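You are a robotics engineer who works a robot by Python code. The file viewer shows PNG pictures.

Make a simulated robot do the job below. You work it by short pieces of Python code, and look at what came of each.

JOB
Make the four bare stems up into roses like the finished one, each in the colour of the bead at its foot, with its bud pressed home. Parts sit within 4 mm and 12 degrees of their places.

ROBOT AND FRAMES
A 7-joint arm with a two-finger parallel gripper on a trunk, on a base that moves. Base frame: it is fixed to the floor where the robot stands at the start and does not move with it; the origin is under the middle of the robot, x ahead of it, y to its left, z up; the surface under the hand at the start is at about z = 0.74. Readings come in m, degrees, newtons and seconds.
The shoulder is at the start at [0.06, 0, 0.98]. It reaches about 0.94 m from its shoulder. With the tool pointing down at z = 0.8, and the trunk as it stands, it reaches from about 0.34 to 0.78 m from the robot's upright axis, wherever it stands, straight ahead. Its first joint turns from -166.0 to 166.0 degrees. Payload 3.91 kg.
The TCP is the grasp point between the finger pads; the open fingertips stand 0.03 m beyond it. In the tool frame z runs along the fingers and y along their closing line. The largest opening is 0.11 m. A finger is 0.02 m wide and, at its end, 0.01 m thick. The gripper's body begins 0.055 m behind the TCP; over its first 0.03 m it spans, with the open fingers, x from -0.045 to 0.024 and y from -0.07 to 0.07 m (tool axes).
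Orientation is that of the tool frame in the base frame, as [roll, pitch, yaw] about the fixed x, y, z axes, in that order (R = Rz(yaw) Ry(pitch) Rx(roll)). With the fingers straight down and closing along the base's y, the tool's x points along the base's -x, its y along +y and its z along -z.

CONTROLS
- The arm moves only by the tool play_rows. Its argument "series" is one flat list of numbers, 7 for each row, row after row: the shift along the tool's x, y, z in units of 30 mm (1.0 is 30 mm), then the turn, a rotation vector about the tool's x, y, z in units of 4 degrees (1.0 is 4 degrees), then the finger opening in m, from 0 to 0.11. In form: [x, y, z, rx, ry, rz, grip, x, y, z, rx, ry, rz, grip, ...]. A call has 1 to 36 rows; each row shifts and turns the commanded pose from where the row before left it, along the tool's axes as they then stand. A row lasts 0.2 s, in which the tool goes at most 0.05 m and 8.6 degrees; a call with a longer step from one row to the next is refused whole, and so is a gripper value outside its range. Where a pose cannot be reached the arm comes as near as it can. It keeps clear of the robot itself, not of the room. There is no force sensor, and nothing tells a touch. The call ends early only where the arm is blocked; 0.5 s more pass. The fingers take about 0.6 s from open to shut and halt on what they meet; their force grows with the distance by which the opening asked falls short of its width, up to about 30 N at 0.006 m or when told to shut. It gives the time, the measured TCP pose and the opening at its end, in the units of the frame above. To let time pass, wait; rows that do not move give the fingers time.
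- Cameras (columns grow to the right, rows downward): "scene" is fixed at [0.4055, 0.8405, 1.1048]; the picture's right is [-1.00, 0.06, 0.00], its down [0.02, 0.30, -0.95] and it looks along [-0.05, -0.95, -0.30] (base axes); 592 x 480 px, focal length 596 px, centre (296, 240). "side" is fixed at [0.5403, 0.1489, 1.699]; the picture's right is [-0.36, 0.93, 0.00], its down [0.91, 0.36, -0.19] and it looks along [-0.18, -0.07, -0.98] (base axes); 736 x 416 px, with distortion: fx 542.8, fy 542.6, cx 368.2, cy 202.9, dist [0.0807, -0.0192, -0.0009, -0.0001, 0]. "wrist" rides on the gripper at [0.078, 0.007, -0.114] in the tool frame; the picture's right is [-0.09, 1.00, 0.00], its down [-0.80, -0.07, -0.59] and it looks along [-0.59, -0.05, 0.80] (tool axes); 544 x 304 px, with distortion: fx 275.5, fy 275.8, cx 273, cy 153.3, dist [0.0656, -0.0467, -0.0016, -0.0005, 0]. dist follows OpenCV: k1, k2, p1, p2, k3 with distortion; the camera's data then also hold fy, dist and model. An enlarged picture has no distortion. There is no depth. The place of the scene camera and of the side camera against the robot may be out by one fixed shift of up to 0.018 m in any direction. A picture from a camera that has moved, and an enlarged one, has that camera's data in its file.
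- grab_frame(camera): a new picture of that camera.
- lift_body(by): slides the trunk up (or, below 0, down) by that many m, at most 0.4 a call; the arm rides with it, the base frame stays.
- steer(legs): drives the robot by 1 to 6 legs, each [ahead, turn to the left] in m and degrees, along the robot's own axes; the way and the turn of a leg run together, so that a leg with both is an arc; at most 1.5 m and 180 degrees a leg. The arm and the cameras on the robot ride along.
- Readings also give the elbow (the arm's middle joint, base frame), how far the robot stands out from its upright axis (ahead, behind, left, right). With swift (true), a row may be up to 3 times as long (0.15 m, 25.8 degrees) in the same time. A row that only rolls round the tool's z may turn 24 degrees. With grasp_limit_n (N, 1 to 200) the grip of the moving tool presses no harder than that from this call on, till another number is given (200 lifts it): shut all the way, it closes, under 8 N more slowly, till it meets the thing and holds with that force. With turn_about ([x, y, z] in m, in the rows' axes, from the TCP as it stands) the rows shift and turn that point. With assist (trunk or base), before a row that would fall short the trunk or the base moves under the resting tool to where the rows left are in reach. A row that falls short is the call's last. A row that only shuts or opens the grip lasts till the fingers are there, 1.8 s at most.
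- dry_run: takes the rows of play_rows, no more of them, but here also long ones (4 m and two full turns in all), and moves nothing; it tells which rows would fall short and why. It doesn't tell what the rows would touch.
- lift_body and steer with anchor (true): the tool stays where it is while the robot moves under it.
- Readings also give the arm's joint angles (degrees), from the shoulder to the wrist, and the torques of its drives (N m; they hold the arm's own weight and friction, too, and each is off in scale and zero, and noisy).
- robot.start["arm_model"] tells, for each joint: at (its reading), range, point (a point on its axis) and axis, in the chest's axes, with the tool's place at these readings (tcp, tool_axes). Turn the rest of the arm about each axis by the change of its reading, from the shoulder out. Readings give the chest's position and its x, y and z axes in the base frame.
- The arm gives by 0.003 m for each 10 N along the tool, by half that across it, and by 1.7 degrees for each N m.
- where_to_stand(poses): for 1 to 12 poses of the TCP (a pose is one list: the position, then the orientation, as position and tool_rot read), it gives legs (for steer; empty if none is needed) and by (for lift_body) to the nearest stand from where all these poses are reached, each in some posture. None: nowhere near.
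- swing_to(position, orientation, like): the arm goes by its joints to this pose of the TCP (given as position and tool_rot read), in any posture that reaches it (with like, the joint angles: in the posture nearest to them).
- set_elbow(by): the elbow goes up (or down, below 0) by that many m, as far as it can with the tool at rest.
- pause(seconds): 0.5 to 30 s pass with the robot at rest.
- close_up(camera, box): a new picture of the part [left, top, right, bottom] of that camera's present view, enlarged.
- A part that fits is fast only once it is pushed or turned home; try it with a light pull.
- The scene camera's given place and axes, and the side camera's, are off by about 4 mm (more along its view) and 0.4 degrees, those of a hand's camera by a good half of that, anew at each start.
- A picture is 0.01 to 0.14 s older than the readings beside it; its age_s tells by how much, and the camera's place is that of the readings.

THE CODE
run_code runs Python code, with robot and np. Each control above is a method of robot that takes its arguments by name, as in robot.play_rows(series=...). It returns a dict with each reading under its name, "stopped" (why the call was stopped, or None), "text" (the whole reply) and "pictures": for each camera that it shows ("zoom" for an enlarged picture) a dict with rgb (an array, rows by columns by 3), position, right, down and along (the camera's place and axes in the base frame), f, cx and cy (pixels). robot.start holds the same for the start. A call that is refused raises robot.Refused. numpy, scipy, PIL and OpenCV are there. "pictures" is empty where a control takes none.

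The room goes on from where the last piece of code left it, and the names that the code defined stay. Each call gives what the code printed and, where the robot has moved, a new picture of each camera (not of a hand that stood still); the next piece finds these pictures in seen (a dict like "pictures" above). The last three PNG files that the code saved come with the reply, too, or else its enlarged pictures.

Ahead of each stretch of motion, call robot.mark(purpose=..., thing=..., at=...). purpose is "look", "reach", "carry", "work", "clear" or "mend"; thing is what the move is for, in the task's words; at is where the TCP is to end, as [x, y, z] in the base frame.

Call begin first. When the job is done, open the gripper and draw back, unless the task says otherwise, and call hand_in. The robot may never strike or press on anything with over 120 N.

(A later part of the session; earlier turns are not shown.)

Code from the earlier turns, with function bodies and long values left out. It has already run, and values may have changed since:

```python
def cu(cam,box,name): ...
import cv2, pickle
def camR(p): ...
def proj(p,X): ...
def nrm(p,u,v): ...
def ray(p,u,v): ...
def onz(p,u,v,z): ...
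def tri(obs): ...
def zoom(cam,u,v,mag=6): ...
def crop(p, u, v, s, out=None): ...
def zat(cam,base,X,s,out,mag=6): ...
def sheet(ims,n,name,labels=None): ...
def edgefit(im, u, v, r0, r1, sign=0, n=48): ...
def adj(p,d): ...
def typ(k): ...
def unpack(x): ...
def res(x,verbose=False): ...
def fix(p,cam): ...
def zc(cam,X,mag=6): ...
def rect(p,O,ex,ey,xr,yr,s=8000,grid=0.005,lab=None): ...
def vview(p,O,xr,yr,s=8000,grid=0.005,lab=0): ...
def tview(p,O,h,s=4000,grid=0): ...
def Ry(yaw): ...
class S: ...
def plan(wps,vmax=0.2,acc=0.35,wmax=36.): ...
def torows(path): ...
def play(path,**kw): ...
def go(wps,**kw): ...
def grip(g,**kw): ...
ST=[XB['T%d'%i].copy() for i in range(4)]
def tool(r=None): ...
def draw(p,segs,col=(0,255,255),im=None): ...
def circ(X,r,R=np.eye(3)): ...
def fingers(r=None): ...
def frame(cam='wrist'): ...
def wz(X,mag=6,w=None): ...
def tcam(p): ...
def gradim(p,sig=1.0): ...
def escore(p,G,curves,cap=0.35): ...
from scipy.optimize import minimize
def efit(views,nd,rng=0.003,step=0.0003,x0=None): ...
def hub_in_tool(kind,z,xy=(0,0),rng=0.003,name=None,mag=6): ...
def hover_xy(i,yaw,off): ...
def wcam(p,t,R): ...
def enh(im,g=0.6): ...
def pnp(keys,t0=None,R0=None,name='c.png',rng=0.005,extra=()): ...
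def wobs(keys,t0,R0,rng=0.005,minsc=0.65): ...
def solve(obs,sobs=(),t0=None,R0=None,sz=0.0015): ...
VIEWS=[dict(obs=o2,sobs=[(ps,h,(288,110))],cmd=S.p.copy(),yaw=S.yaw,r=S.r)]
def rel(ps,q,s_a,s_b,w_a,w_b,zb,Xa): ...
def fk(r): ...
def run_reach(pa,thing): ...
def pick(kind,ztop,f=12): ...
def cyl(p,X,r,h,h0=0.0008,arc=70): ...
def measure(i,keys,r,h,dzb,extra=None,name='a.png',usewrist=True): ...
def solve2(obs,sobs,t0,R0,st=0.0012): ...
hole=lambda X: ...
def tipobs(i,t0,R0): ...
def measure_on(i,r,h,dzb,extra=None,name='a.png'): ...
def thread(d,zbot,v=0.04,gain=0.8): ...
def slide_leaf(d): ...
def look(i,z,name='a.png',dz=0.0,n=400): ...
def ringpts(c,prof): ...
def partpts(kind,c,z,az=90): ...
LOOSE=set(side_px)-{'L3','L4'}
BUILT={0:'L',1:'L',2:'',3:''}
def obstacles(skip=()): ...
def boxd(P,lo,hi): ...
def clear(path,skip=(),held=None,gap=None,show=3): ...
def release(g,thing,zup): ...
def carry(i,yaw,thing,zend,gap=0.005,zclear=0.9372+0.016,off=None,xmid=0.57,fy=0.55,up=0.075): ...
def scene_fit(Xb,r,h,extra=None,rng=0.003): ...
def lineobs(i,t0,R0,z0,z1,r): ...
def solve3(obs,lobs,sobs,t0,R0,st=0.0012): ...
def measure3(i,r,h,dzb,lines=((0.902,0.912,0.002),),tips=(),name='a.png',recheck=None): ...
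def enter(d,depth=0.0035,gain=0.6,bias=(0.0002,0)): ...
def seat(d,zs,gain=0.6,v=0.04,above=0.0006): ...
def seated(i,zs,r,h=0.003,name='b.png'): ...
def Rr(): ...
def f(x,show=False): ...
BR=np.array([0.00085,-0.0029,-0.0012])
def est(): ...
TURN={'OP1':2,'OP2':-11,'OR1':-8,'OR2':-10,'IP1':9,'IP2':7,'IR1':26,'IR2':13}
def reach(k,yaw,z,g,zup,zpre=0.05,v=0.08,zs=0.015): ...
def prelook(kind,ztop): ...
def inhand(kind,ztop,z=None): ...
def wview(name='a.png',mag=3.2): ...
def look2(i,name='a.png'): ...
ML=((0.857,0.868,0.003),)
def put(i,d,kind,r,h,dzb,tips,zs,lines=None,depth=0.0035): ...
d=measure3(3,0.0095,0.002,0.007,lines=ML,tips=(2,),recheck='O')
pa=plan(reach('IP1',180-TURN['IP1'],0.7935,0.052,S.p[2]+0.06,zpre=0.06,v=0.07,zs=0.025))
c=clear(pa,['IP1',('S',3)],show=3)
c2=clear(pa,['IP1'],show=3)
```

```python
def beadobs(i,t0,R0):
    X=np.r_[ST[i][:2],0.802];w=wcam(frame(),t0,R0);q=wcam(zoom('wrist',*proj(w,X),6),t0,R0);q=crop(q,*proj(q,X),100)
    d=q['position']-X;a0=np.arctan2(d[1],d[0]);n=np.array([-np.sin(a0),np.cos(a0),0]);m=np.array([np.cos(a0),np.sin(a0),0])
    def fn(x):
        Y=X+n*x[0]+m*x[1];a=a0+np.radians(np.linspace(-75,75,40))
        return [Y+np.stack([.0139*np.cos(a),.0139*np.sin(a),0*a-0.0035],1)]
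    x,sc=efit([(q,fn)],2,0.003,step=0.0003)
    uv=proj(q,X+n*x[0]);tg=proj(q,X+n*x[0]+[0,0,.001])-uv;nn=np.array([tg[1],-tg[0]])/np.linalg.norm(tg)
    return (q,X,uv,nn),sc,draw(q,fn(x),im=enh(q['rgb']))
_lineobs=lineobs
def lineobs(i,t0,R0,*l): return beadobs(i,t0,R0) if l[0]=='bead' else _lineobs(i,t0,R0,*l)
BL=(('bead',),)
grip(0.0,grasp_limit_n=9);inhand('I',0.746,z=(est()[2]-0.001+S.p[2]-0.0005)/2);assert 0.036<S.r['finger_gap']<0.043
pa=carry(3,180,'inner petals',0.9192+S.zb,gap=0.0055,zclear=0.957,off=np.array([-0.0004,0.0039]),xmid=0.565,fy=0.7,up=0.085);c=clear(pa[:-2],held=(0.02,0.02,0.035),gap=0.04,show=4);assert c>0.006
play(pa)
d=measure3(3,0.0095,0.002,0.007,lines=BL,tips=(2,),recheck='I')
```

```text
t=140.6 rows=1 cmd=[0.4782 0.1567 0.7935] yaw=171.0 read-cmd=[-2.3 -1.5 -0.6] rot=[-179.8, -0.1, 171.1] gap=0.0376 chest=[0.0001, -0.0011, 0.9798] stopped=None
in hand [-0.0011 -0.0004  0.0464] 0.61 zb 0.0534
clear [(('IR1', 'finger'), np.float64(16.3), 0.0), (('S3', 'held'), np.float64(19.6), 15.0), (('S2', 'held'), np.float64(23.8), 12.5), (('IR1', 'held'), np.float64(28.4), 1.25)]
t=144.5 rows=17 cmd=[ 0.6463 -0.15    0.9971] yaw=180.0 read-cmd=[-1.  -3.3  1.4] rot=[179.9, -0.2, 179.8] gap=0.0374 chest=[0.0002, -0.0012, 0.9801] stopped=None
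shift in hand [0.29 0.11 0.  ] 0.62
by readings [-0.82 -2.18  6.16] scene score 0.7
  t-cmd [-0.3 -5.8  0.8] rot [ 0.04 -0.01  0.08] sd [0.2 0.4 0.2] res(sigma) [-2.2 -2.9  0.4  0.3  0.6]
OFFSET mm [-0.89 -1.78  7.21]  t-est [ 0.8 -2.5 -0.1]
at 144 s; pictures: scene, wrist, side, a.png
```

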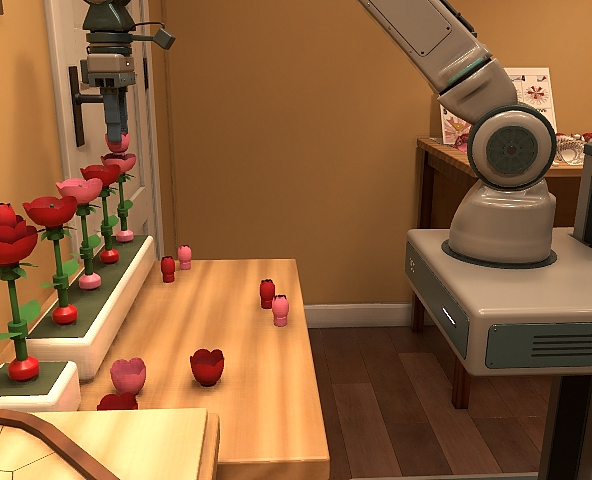

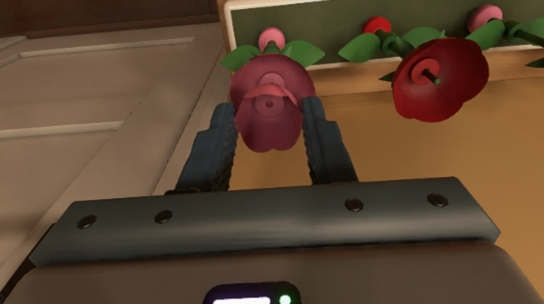

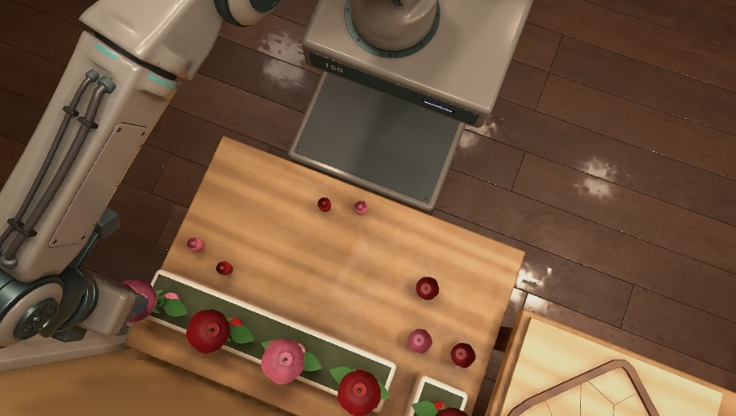

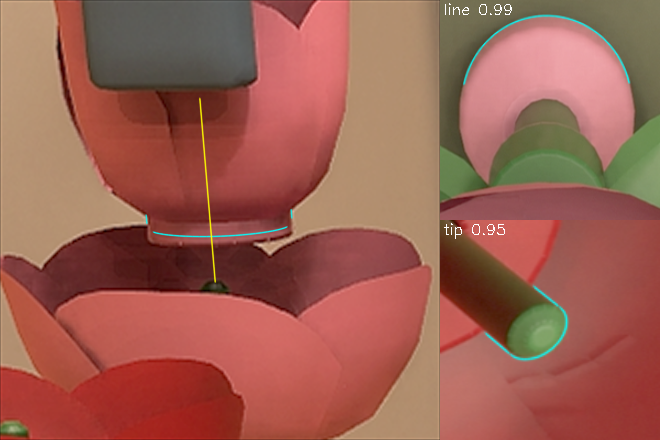

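```python
ARC_SIGNED=False
def scene_fit(Xb,r,h,extra=None,rng=0.003):
    ps=zc('scene',Xb,6);ps=crop(ps,*proj(ps,Xb+[0,0,0.002]),110)
    d=Xb-ps['position'];ex=np.cross(d,[0,0,1]);ex/=np.linalg.norm(ex)
    X=lambda x:Xb+ex*x[0]+[0,0,x[1]]
    G={s:gradim(ps,s) for s in(1.5,0.9)}
    def sc(x,sig):
        gx,gy=G[sig];tot=[]
        for c in cyl(ps,X(x),r,h):
            uv=proj(ps,c);tg=np.gradient(uv,axis=0);n=np.stack([tg[:,1],-tg[:,0]],1);n/=np.linalg.norm(n,axis=1)[:,None];m=(uv-0.5).astype(np.float32)
            g=cv2.remap(gx,m[None,:,0],m[None,:,1],cv2.INTER_LINEAR)[0]*n[:,:1]+cv2.remap(gy,m[None,:,0],m[None,:,1],cv2.INTER_LINEAR)[0]*n[:,1:]
            tot.append(np.tanh(np.linalg.norm(g,axis=1)/1.5).mean())
        return -np.average(tot,weights=[2,1,1])
    g=np.arange(-rng,rng+1e-9,0.0003);x=np.array(min((sc((a,b),1.5),(a,b)) for a in g for b in g)[1])
    o=minimize(lambda y:sc(y,0.9),x,method='Nelder-Mead',options=dict(initial_simplex=np.vstack([x,x+np.eye(2)*0.00015]),xatol=1e-5,fatol=1e-5));x=o.x
    big=crop(ps,110,110,110,440)
    return ps,proj(ps,X(x)),-o.fun,big,cyl(ps,X(x),r,h)+(extra(X(x)) if extra else [])
VIEWS.pop()
d=measure3(3,0.0095,0.0025,0.007,lines=BL,tips=(2,),recheck='I')
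wview('b.png')
```

```text
shift in hand [0.29 0.11 0.  ] 0.61
by readings [-0.82 -2.18  6.16] scene score 0.89
  t-cmd [-0.3 -5.6 -0.4] rot [-0.    0.    0.07] sd [0.2 0.3 0.1] res(sigma) [-0.4 -1.   0.1  0.3  0.2]
OFFSET mm [-0.9  -1.65  6.04]  t-est [ 0.8 -2.4 -1.3]
at 144 s; pictures: a.png, b.png
```

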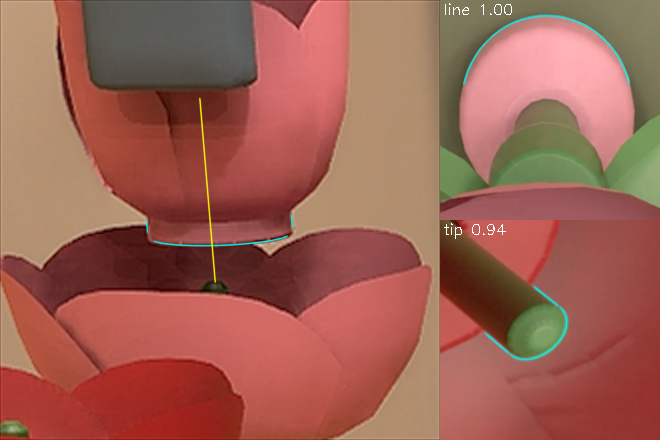

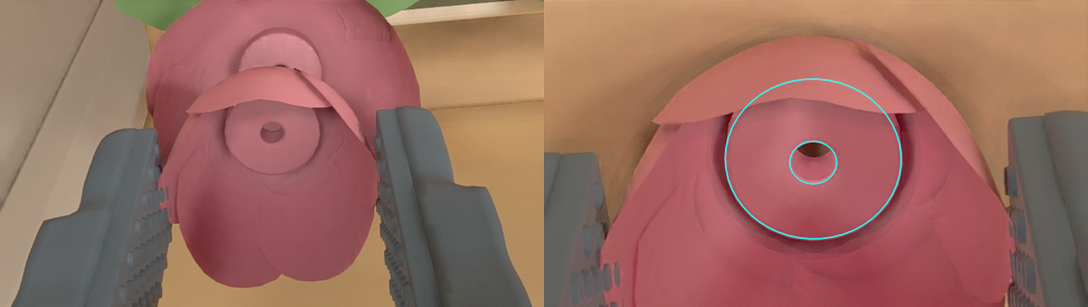

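```python
def remember(i,d,dz,hw,hh):
    Xb=ST[i]+d;ps=zc('scene',Xb+[0,0,dz]);O=Xb+[0,0,dz]
    S.ref=(vview(ps,O,(-hw,hw),(-hh,hh),s=8000,grid=0),dz,hw,hh,Xb.copy(),S.p.copy())
def tracked():
    T,dz,hw,hh,Xb,p0=S.ref;Xp=Xb+S.p-p0;O=Xp+[0,0,dz];ps=zc('scene',O);m=0.005
    I=vview(ps,O,(-hw-m,hw+m),(-hh-m,hh+m),s=8000,grid=0)
    f=lambda a:np.ascontiguousarray(np.concatenate([g for g in gradim({'rgb':a},1.5)],-1)[...,[0,1,3,4]])
    C=cv2.matchTemplate(f(I),f(T)[4:-4,4:-4],cv2.TM_CCORR_NORMED);_,sc,_,(u,v)=cv2.minMaxLoc(C)
    du=dv=0
    if 0<u<C.shape[1]-1 and 0<v<C.shape[0]-1:
        du=0.5*(C[v,u-1]-C[v,u+1])/(C[v,u-1]-2*C[v,u]+C[v,u+1]);dv=0.5*(C[v-1,u]-C[v+1,u])/(C[v-1,u]-2*C[v,u]+C[v+1,u])
    dd=O-ps['position'];ex=np.cross(dd,[0,0,1]);ex/=np.linalg.norm(ex)
    X=Xp+ex*((u+du-4)/8000-m)+[0,0,m-(v+dv-4)/8000]
    return ps,proj(ps,X),sc,X
def measure4(i,dzb,tips=(),recheck=None,name='c.png'):
    if recheck:
        hh,sc,imh=hub_in_tool(recheck,S.h[2],xy=S.h[:2],rng=0.0015);print('shift in hand',((hh-S.h)*1000).round(2),round(sc,2))
    R0=Rr();t0=est()+BR;hb=S.h+[0,0,dzb];ps,uv,sc,X=tracked();print('track',round(sc,2),((X-ST[i])*1000).round(2))
    o,s1,im=beadobs(i,t0,R0);lobs=[o] if s1>0.7 else [];obs=[]
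    for j in tips:
        o,s2,im=tipobs(j,t0,R0)
        if s2>0.75: obs.append(o)
    t,R=solve3(obs,lobs,[(ps,hb,uv)],t0,R0);d=t+R@hb-ST[i];print('OFFSET mm',(d*1000).round(2),len(obs),len(lobs),S.r['joint torques']);look2(i,name);return d
remember(3,d,0.024,0.023,0.007)
d[1]+=0.0001
enter(d,gain=0.62,bias=(0.0001,0))
d=measure4(3,0.007,(2,),'I')
```

```text
t=145.6 rows=4 cmd=[ 0.6469 -0.1491  0.9875] yaw=180.0 read-cmd=[-2.5 -1.6 -1.3] rot=[179.9, -0.2, 179.8] gap=0.0374 chest=[0.0002, -0.0012, 0.9801] stopped=None
shift in hand [0.08 0.1  0.  ] 0.67
track 0.95 [ 0.21 -0.58 -5.4 ]
  t-cmd [-0.1 -4.8 -2.2] rot [-0.02 -0.01  0.06] sd [0.2 0.3 0.1] res(sigma) [-0.1 -0.7 -0.   0.3  0.1]
OFFSET mm [-0.03  0.21 -5.28] 1 1 [0.25, -21.23, -0.24, -7.65, -0.11, -0.08, 0.16]
at 146 s; pictures: scene, wrist, side, c.png
```

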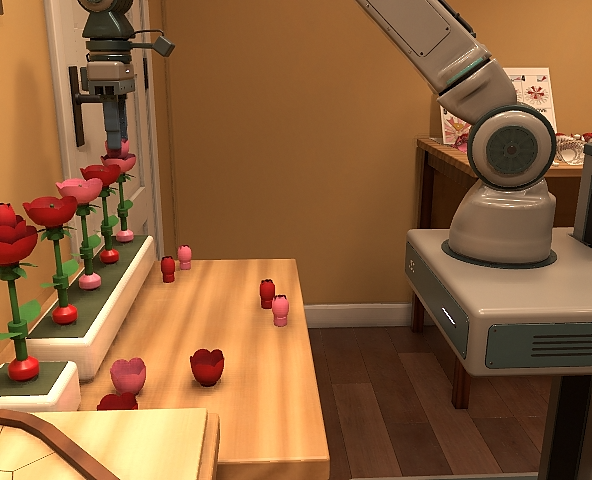

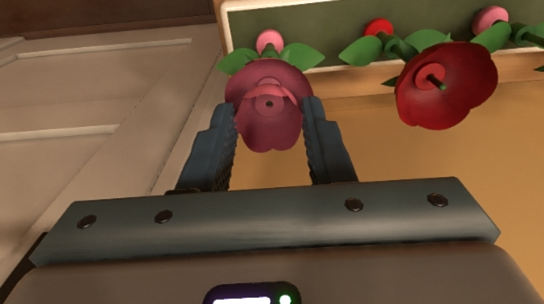

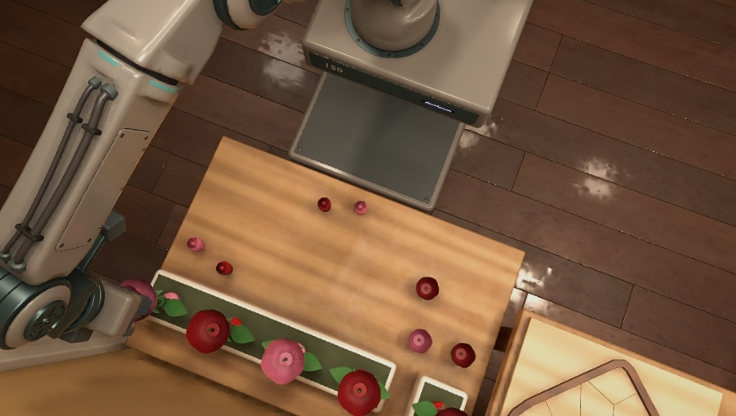

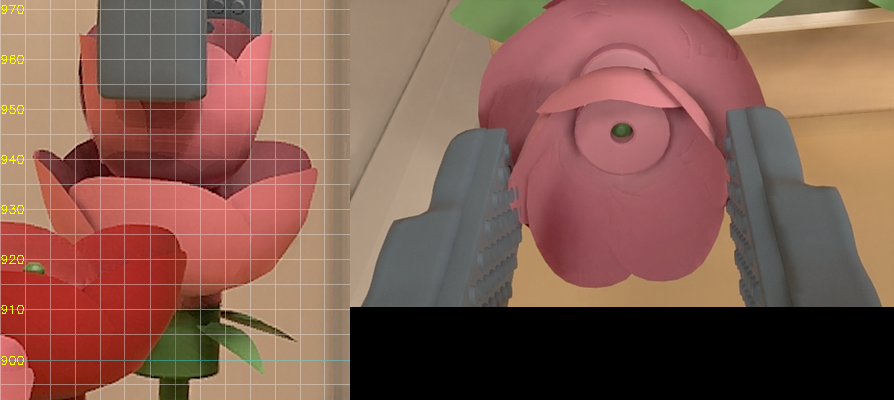

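```python
seat(d,0.9192,above=0.0,v=0.03);d=measure4(3,0.007,(),None,'b.png');assert abs(d[2]+0.018)<0.002
BUILT[3]='LCOI'
release(0.052,'inner petals',1.01)
pa=plan(reach('IR1',180-TURN['IR1'],0.7938,0.052,S.p[2]+0.055,zpre=0.06,v=0.07,zs=0.025));c=clear(pa,['IR1',('S',3)],show=3);c2=clear(pa,['IR1'],show=3)
assert c>0.005 and c2>0.002
run_reach(pa,'inner petals');LOOSE.discard('IR1');h0=prelook('I',0.746);print(est()-S.p)
```

```text
t=146.7 rows=3 cmd=[ 0.6469 -0.1492  0.9748] yaw=180.0 read-cmd=[-0.2 -2.7  0.4] rot=[179.9, -0.1, 179.8] gap=0.0374 chest=[0.0001, -0.0012, 0.9801] stopped=None
est-cmd [-0.1 -2.2  0.9] [0.11, -20.26, -0.07, -7.59, -0.09, -0.12, 0.14]
track 0.67 [  0.84  -0.56 -16.63]
  t-cmd [ 0.6 -4.9 -0.7] rot [0. 0. 0.] sd [0.2 0.3 0.2] res(sigma) [ 0. -0. -0.]
OFFSET mm [  0.74  -0.1  -16.55] 0 1 [0.11, -20.26, -0.07, -7.59, -0.09, -0.12, 0.14]
t=147.2 rows=1 cmd=[ 0.6469 -0.1492  0.9748] yaw=180.0 read-cmd=[-0.4 -2.6 -0.1] rot=[179.9, 0.2, 179.9] gap=0.0524 chest=[0.0002, -0.0012, 0.9801] stopped=None
clear [(('S2', 'finger'), np.float64(22.6), 6.5), (('S1', 'finger'), np.float64(30.9), 8.25), (('IP2', 'finger'), np.float64(39.7), 20.0)]
clear [(('S3', 'finger'), np.float64(4.4), 0.0), (('S2', 'finger'), np.float64(22.6), 6.5), (('S1', 'finger'), np.float64(30.9), 8.25)]
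t=151.6 rows=20 cmd=[0.477  0.2259 0.7938] yaw=154.0 read-cmd=[-0.5 -0.   2.1] rot=[179.9, -0.1, 154.4] gap=0.0524 chest=[0.0002, -0.001, 0.9795] stopped=None
before grip [-0.0005 -0.0005  0.0486] 0.61
[-0.00089648 -0.0008873   0.00182   ]
at 152 s; pictures: scene, wrist, side, b.png, a.png
```

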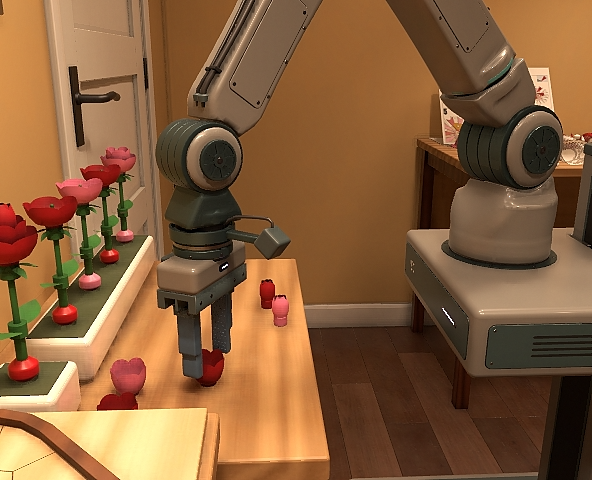

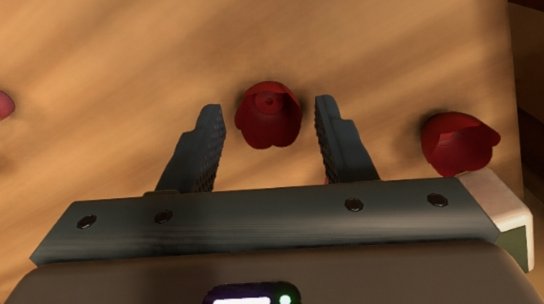

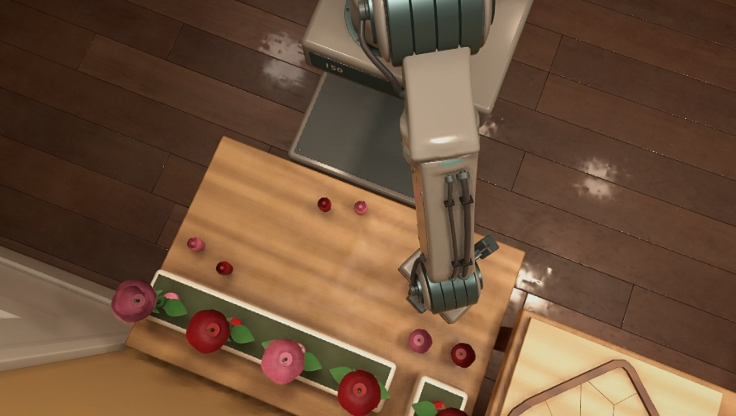

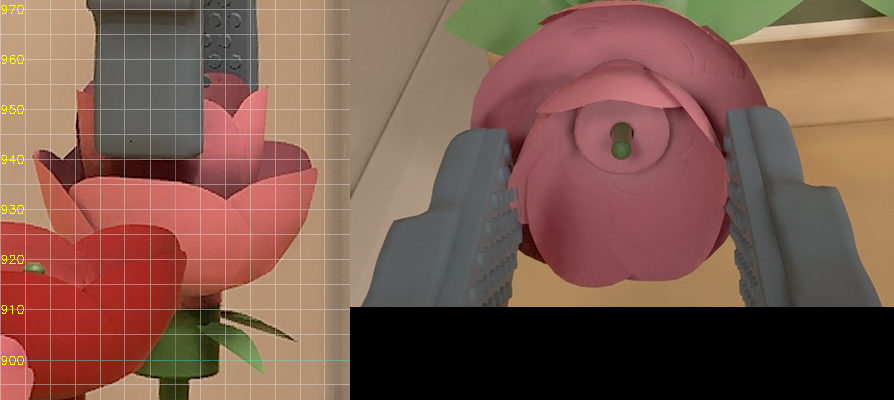

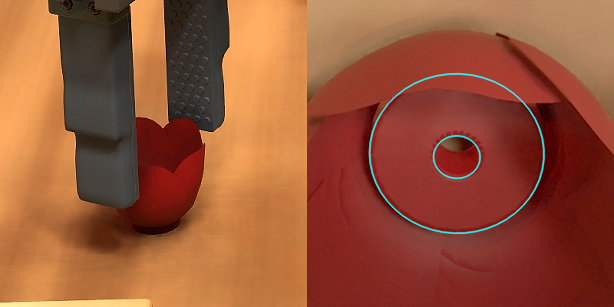

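```python
grip(0.0,grasp_limit_n=9);inhand('I',0.746,z=(est()[2]-0.001)*0.7+(S.p[2]-0.0005)*0.3);assert 0.036<S.r['finger_gap']<0.043
pa=carry(2,180,'inner petals',0.9192+S.zb,gap=0.0055,zclear=0.957,off=np.array([-0.0004,0.0042]),xmid=0.565,fy=0.7,up=0.085);c=clear(pa[:-2],held=(0.02,0.02,0.035),gap=0.04,show=4);assert c>0.006
play(pa)
d=measure3(2,0.0095,0.0025,0.007,lines=BL,tips=(1,),recheck='I')
```

```text
t=153.0 rows=1 cmd=[0.477  0.2259 0.7938] yaw=154.0 read-cmd=[-0.4 -0.2  2.5] rot=[179.9, 0.0, 153.9] gap=0.0378 chest=[0.0001, -0.001, 0.9795] stopped=None
in hand [-0.     -0.0004  0.0484] 0.6 zb 0.0554
clear [(('S2', 'held'), np.float64(19.7), 14.0), (('S1', 'held'), np.float64(26.1), 11.5), (('IP2', 'held'), np.float64(38.6), 2.25), (('IP2', 'finger'), np.float64(41.2), 0.0)]
t=156.6 rows=16 cmd=[ 0.6473 -0.0416  0.9991] yaw=180.0 read-cmd=[-1.3 -1.5  1.9] rot=[179.8, -0.2, 179.8] gap=0.0377 chest=[0.0002, -0.0012, 0.98] stopped=None
shift in hand [-0.02  0.07  0.  ] 0.74
by readings [-1.33 -0.48  6.97] scene score 0.78
  t-cmd [-0.7 -4.2  0.5] rot [ 0.   -0.    0.08] sd [0.2 0.3 0.1] res(sigma) [-0.5 -1.5  0.2  0.4  0.3]
OFFSET mm [-1.25  0.25  6.97]  t-est [ 0.9 -2.2 -1.2]
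at 157 s; pictures: scene, wrist, side, a.png
```

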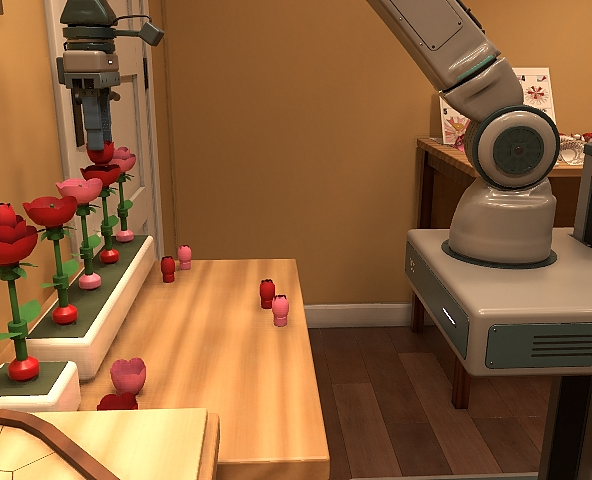

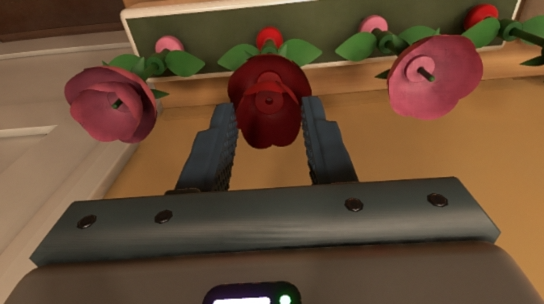

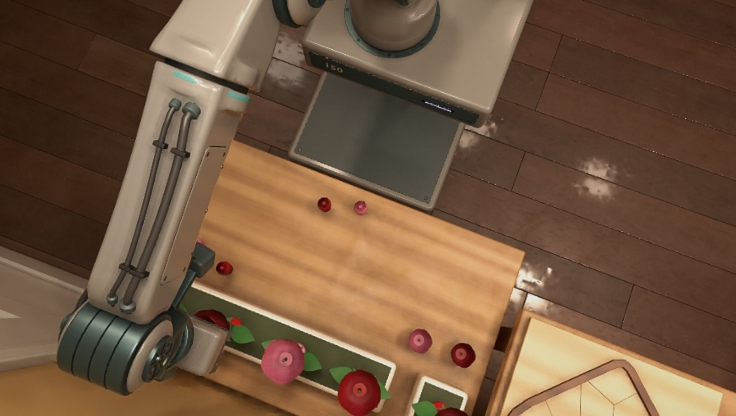

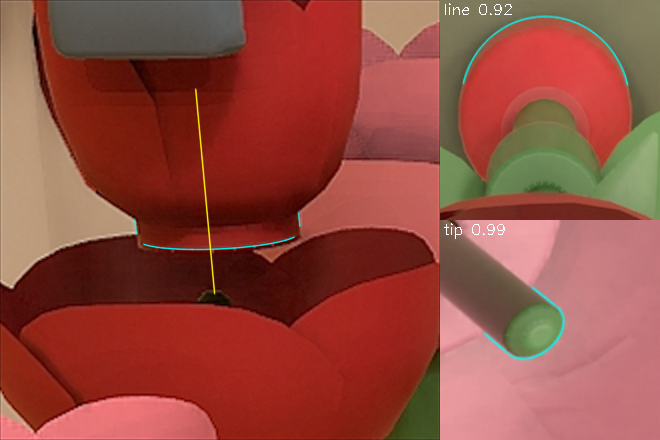

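```python
remember(2,d,0.028,0.023,0.006)
enter(d,depth=0.003,gain=0.62,bias=(0.0001,0))
d=measure4(2,0.007,(1,),'I')
```

```text
t=157.8 rows=4 cmd=[ 0.6482 -0.0417  0.9891] yaw=180.0 read-cmd=[-0.6 -2.1  0.4] rot=[179.8, -0.2, 179.8] gap=0.0377 chest=[0.0003, -0.0012, 0.9799] stopped=None
shift in hand [0.1 0.1 0. ] 0.75
track 0.82 [ 0.63  0.36 -4.46]
  t-cmd [ 0.5 -4.3 -1. ] rot [-0.05 -0.    0.08] sd [0.2 0.3 0.1] res(sigma) [ 0.2 -0.8 -0.1  0.4  0. ]
OFFSET mm [ 0.67  0.02 -4.53] 1 1 [-0.32, -19.83, 0.03, -7.87, -0.1, -0.05, 0.19]
at 158 s; pictures: scene, wrist, side, c.png
```

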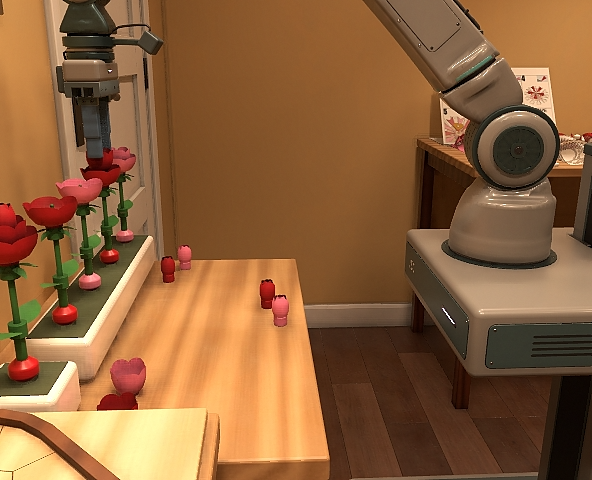

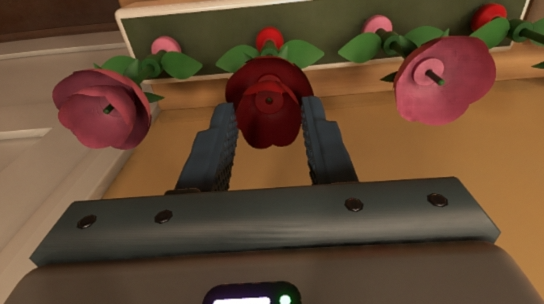

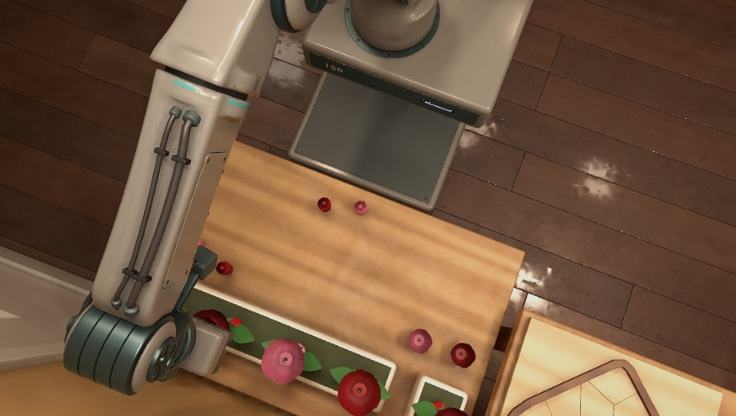

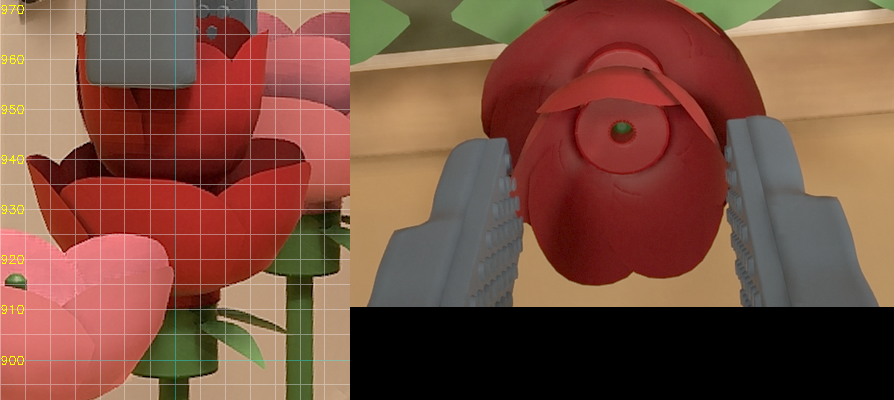

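```python
seat(d,0.9192,above=0.0,v=0.03);d=measure4(2,0.007,(),None,'b.png');assert abs(d[2]+0.018)<0.002
BUILT[2]='LCOI'
release(0.052,'inner petals',1.01)
pa=plan(reach('IP2',180-TURN['IP2'],0.7935,0.052,S.p[2]+0.05,zpre=0.12,v=0.07,zs=0.025));c=clear(pa,['IP2',('S',2)],show=4);c2=clear(pa,['IP2'],show=2)
assert c>0.008 and c2>0.002
run_reach(pa,'inner petals');LOOSE.discard('IP2');h0=prelook('I',0.746);print(est()-S.p)
```

```text
t=158.9 rows=4 cmd=[ 0.6478 -0.0418  0.9756] yaw=180.0 read-cmd=[-0.7 -1.4  1.5] rot=[179.7, -0.1, 179.8] gap=0.0377 chest=[0.0001, -0.001, 0.98] stopped=None
est-cmd [-0.7 -2.5  1.9] [1.25, -19.24, -0.28, -7.44, -0.36, -0.07, 0.14]
track 0.74 [  0.08   0.31 -16.76]
  t-cmd [ 0.3 -4.9  0.1] rot [ 0.01 -0.   -0.  ] sd [0.2 0.4 0.2] res(sigma) [ 0.   0.  -0.1]
OFFSET mm [  0.3   -0.55 -16.93] 0 1 [1.25, -19.24, -0.28, -7.44, -0.36, -0.07, 0.14]
t=159.4 rows=1 cmd=[ 0.6478 -0.0418  0.9756] yaw=180.0 read-cmd=[-2.7 -0.8  1.5] rot=[-179.9, -0.2, -179.9] gap=0.0526 chest=[0.0001, -0.0012, 0.9799] stopped=None
clear [(('S4', 'body'), np.float64(11.2), 14.75), (('S0', 'finger'), np.float64(12.4), 8.25), (('IR2', 'finger'), np.float64(14.2), 18.0), (('S1', 'finger'), np.float64(15.5), 7.25)]
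clear [(('S2', 'finger'), np.float64(5.0), 0.0), (('S4', 'body'), np.float64(11.2), 14.75)]
t=163.4 rows=18 cmd=[0.5613 0.2441 0.7935] yaw=173.0 read-cmd=[-3.2 -1.3 -0.3] rot=[-179.8, 0.0, 173.3] gap=0.0526 chest=[0.0002, -0.001, 0.98] stopped=None
before grip [-0.0025  0.0009  0.0469] 0.59
[-0.00306328 -0.00167415  0.00040372]
at 163 s; pictures: scene, wrist, side, b.png, a.png
```

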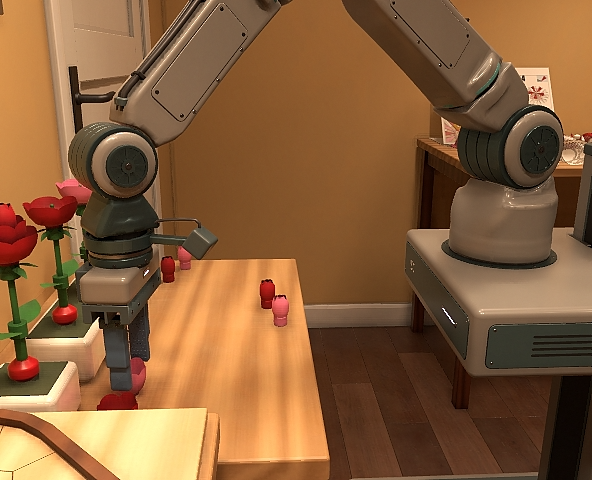

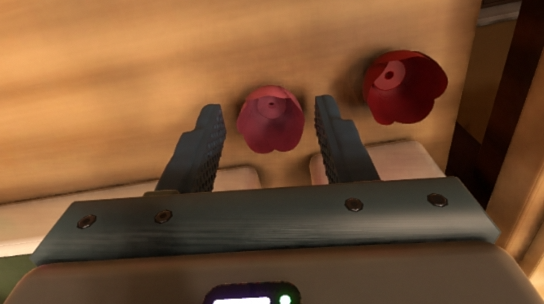

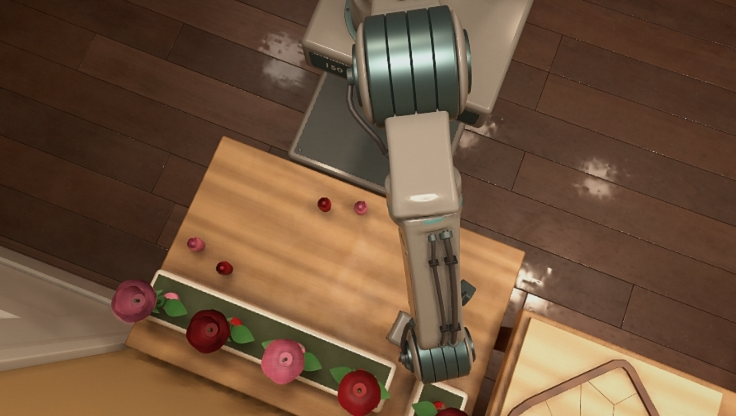

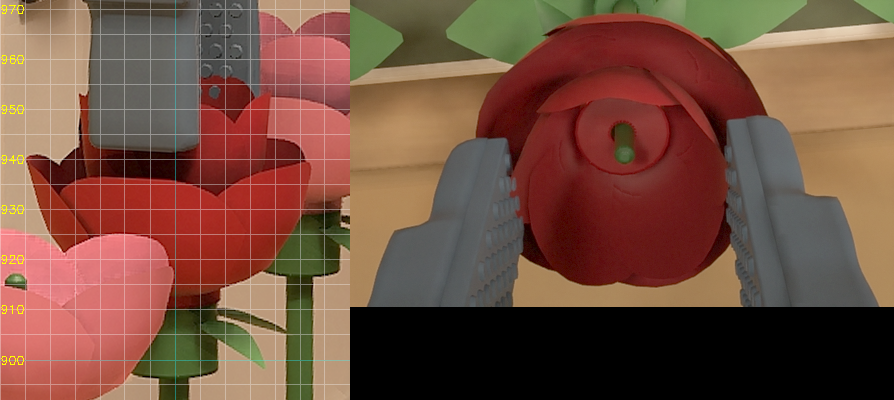

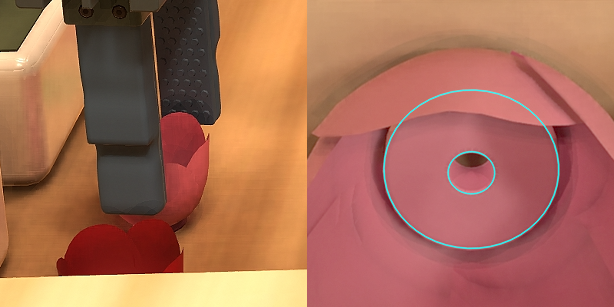

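```python
grip(0.0,grasp_limit_n=9);inhand('I',0.746,z=(est()[2]-0.001)*0.7+(S.p[2]-0.0005)*0.3);assert 0.036<S.r['finger_gap']<0.043
pa=carry(1,180,'inner petals',0.9192+S.zb,gap=0.005,zclear=0.957,off=np.array([-0.0003,0.0042]),xmid=0.562,fy=0.65,up=0.085);c=clear(pa[:-2],held=(0.022,0.02,0.035),gap=0.04,show=4);assert c>0.006
play(pa)
d=measure3(1,0.0095,0.0025,0.007,lines=BL,tips=(0,),recheck='I')
```

```text
t=165.0 rows=1 cmd=[0.5613 0.2441 0.7935] yaw=173.0 read-cmd=[-2.9 -1.8 -0.5] rot=[-179.8, 0.0, 172.8] gap=0.0375 chest=[0.0002, -0.0011, 0.98] stopped=None
in hand [-0.0022 -0.0003  0.0466] 0.62 zb 0.0536
clear [(('S4', 'body'), np.float64(11.2), 0.75), (('IR2', 'finger'), np.float64(18.8), 0.0), (('S1', 'held'), np.float64(19.5), 12.0), (('planter', 'held'), np.float64(19.9), 0.0)]
t=168.3 rows=14 cmd=[0.6453 0.0663 0.9968] yaw=180.0 read-cmd=[-1.2 -2.1 -0.3] rot=[-179.8, -0.1, -179.9] gap=0.0375 chest=[0.0002, -0.0012, 0.98] stopped=None
shift in hand [-0.12  0.08  0.  ] 0.61
by readings [-0.76 -1.28  5.2 ] scene score 0.59
  t-cmd [-0.  -5.2 -1.2] rot [-0.01 -0.    0.07] sd [0.2 0.3 0.1] res(sigma) [-0.6 -1.3  0.1  0.4  0.2]
OFFSET mm [-0.53 -1.11  4.71]  t-est [ 1.1 -2.7 -1.7]
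at 168 s; pictures: scene, wrist, side, a.png
```

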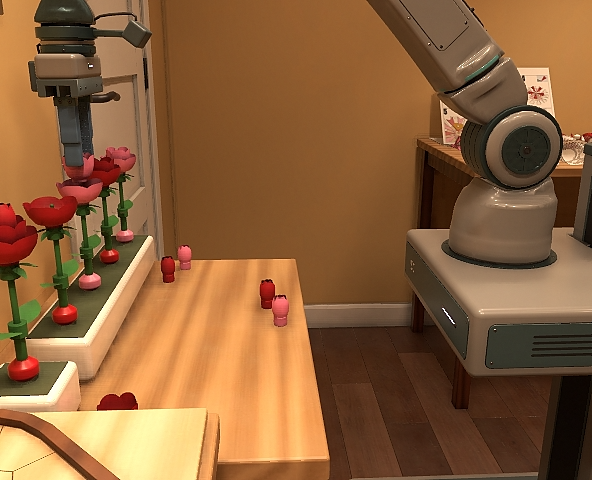

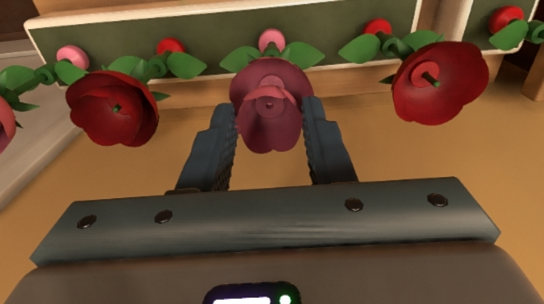

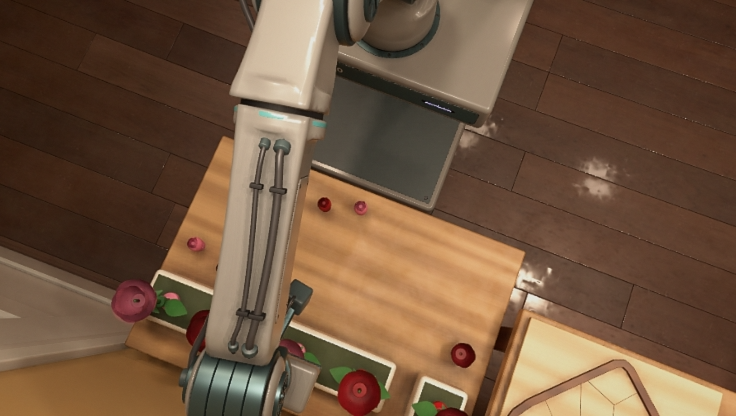

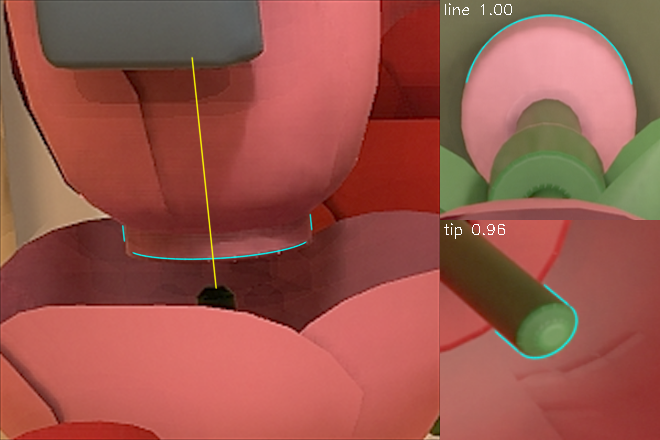

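```python
remember(1,d,0.028,0.023,0.006)
enter(d,depth=0.003,gain=0.62,bias=(0.0001,0))
d=measure4(1,0.007,(0,),'I')
```

```text
t=169.1 rows=3 cmd=[0.6457 0.067  0.9891] yaw=180.0 read-cmd=[-2.  -2.1  1.7] rot=[-179.8, 0.0, -179.9] gap=0.0375 chest=[0.0002, -0.0011, 0.98] stopped=None
shift in hand [0.06 0.05 0.  ] 0.65
track 0.88 [-0.7  -0.61 -1.24]
  t-cmd [-0.9 -5.   0.6] rot [-0.01 -0.    0.06] sd [0.2 0.3 0.1] res(sigma) [-0.4 -0.8  0.1  0.3  0.2]
OFFSET mm [-0.86 -0.2  -1.19] 1 1 [0.2, -18.33, 0.07, -6.82, -0.09, -0.01, 0.12]
at 169 s; pictures: scene, wrist, side, c.png
```

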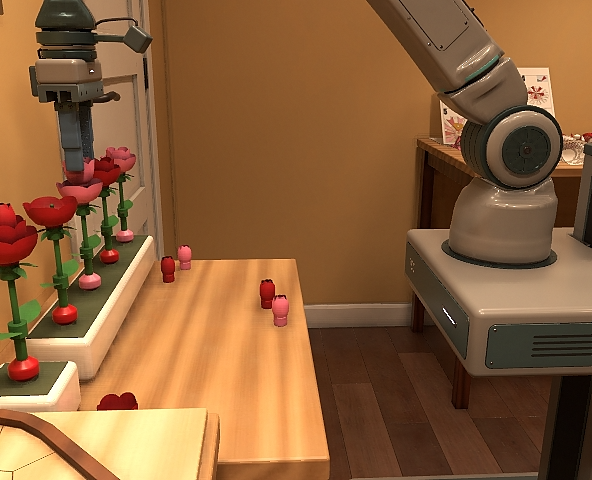

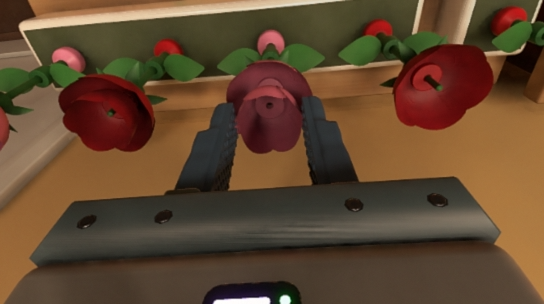

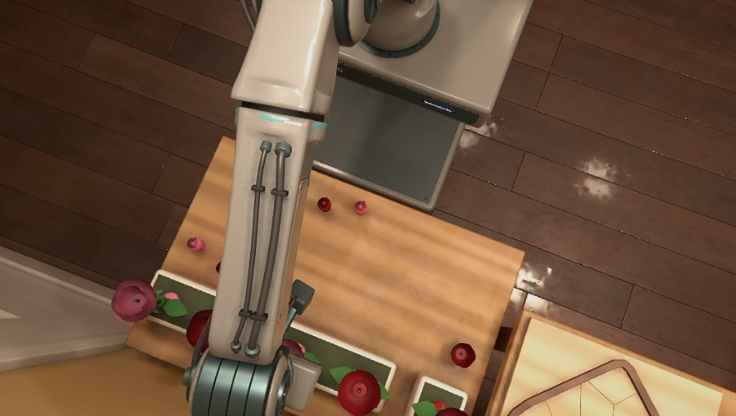

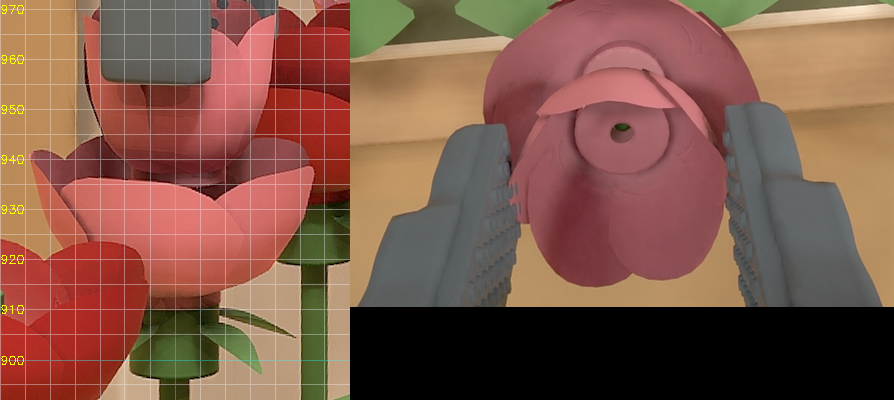

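```python
go([dict(p=S.p+[0.0008,0.0002,0.0],r=0.0003,v=0.01),dict(p=S.p+[0.0008,0.0002,-0.002],v=0.01)])
d=measure4(1,0.007,(0,),'I')
```

```text
t=170.0 rows=2 cmd=[0.6465 0.0672 0.9871] yaw=180.0 read-cmd=[-0.5 -2.1  0.5] rot=[-179.8, -0.1, -179.9] gap=0.0375 chest=[0.0002, -0.0011, 0.98] stopped=None
shift in hand [0.05 0.04 0.  ] 0.65
track 0.83 [ 0.49 -0.29 -3.78]
  t-cmd [-0.4 -5.  -0. ] rot [ 0.03 -0.01  0.06] sd [0.2 0.3 0.2] res(sigma) [-0.8 -1.2  0.3  0.2  0.4]
OFFSET mm [ 0.4  -0.05 -3.79] 1 1 [-0.06, -19.29, 0.1, -7.68, -0.15, -0.17, 0.19]
at 170 s; pictures: scene, wrist, side, c.png
```

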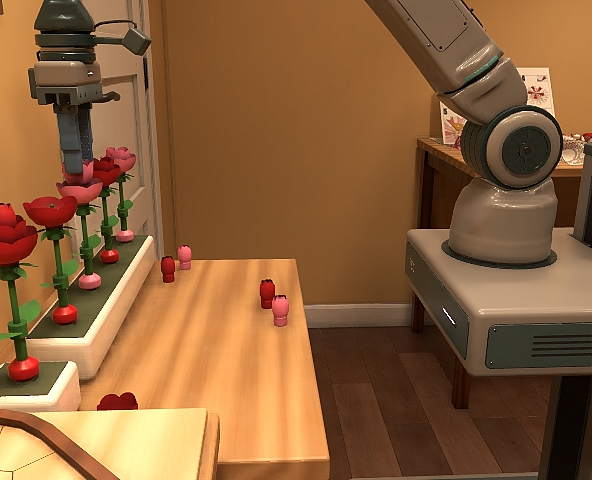

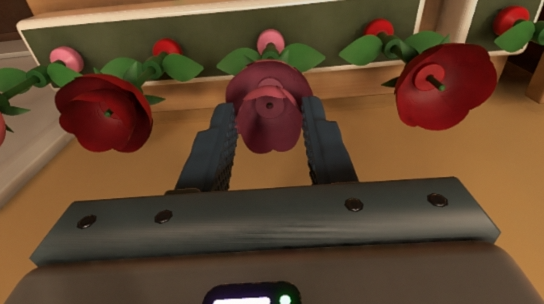

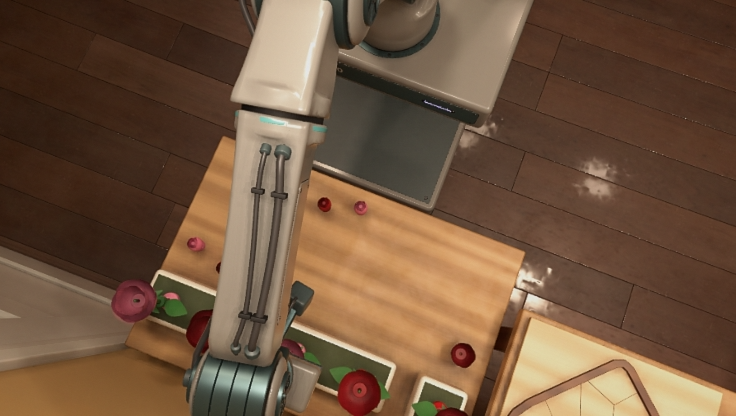

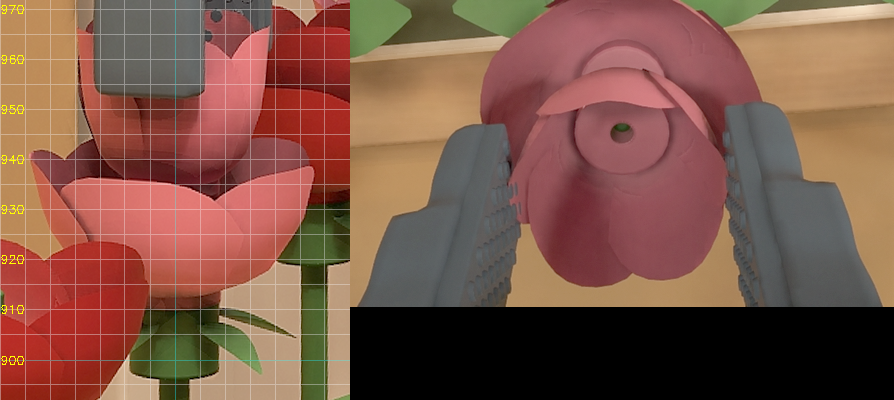

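```python
seat(d,0.9192,above=0.0,v=0.03);d=measure4(1,0.007,(),None,'b.png');assert abs(d[2]+0.018)<0.002
BUILT[1]='LCOI'
release(0.052,'inner petals',1.01)
pa=plan(reach('IR2',180-TURN['IR2'],0.7935,0.052,S.p[2]+0.05,zpre=0.16,v=0.07,zs=0.025));c=clear(pa,['IR2',('S',1)],show=4);c2=clear(pa,['IR2'],show=2)
assert c>0.007 and c2>0.002
run_reach(pa,'inner petals');LOOSE.discard('IR2');h0=prelook('I',0.746);print(est()-S.p)
```

```text
t=171.0 rows=4 cmd=[0.6463 0.0673 0.9729] yaw=180.0 read-cmd=[-1.  -1.6  2.1] rot=[-179.8, -0.1, -179.9] gap=0.0375 chest=[-0.0, -0.0012, 0.98] stopped=None
est-cmd [-0.9 -2.2  1.3] [-1.06, -19.09, 0.48, -7.93, 0.04, -0.2, 0.2]
track 0.73 [  0.56  -0.16 -18.34]
  t-cmd [-0.  -4.7 -0.3] rot [ 0.01 -0.    0.  ] sd [0.2 0.4 0.2] res(sigma) [ 0. -0. -0.]
OFFSET mm [  0.42   0.3  -18.23] 0 1 [-1.06, -19.09, 0.48, -7.93, 0.04, -0.2, 0.2]
t=171.6 rows=1 cmd=[0.6463 0.0673 0.9729] yaw=180.0 read-cmd=[-0.9 -1.2  1.9] rot=[-179.7, -0.1, -179.9] gap=0.0523 chest=[0.0002, -0.0011, 0.98] stopped=None
clear [(('nb', 'finger'), np.float64(15.4), 16.75), (('S4', 'body'), np.float64(17.6), 13.25), (('planter', 'finger'), np.float64(29.7), 17.25), (('S0', 'finger'), np.float64(34.3), 7.0)]
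clear [(('S1', 'finger'), np.float64(2.7), 0.0), (('nb', 'finger'), np.float64(15.4), 16.75)]
t=175.6 rows=18 cmd=[0.5563 0.3167 0.7935] yaw=167.0 read-cmd=[-1.5 -3.3  1.6] rot=[-179.8, 0.0, 167.2] gap=0.0523 chest=[-0.0, -0.0002, 0.9799] stopped=None
before grip [-0.0004  0.0027  0.048 ] 0.65
[-0.00139329 -0.00366094  0.00152623]
at 176 s; pictures: scene, wrist, side, b.png, a.png
```

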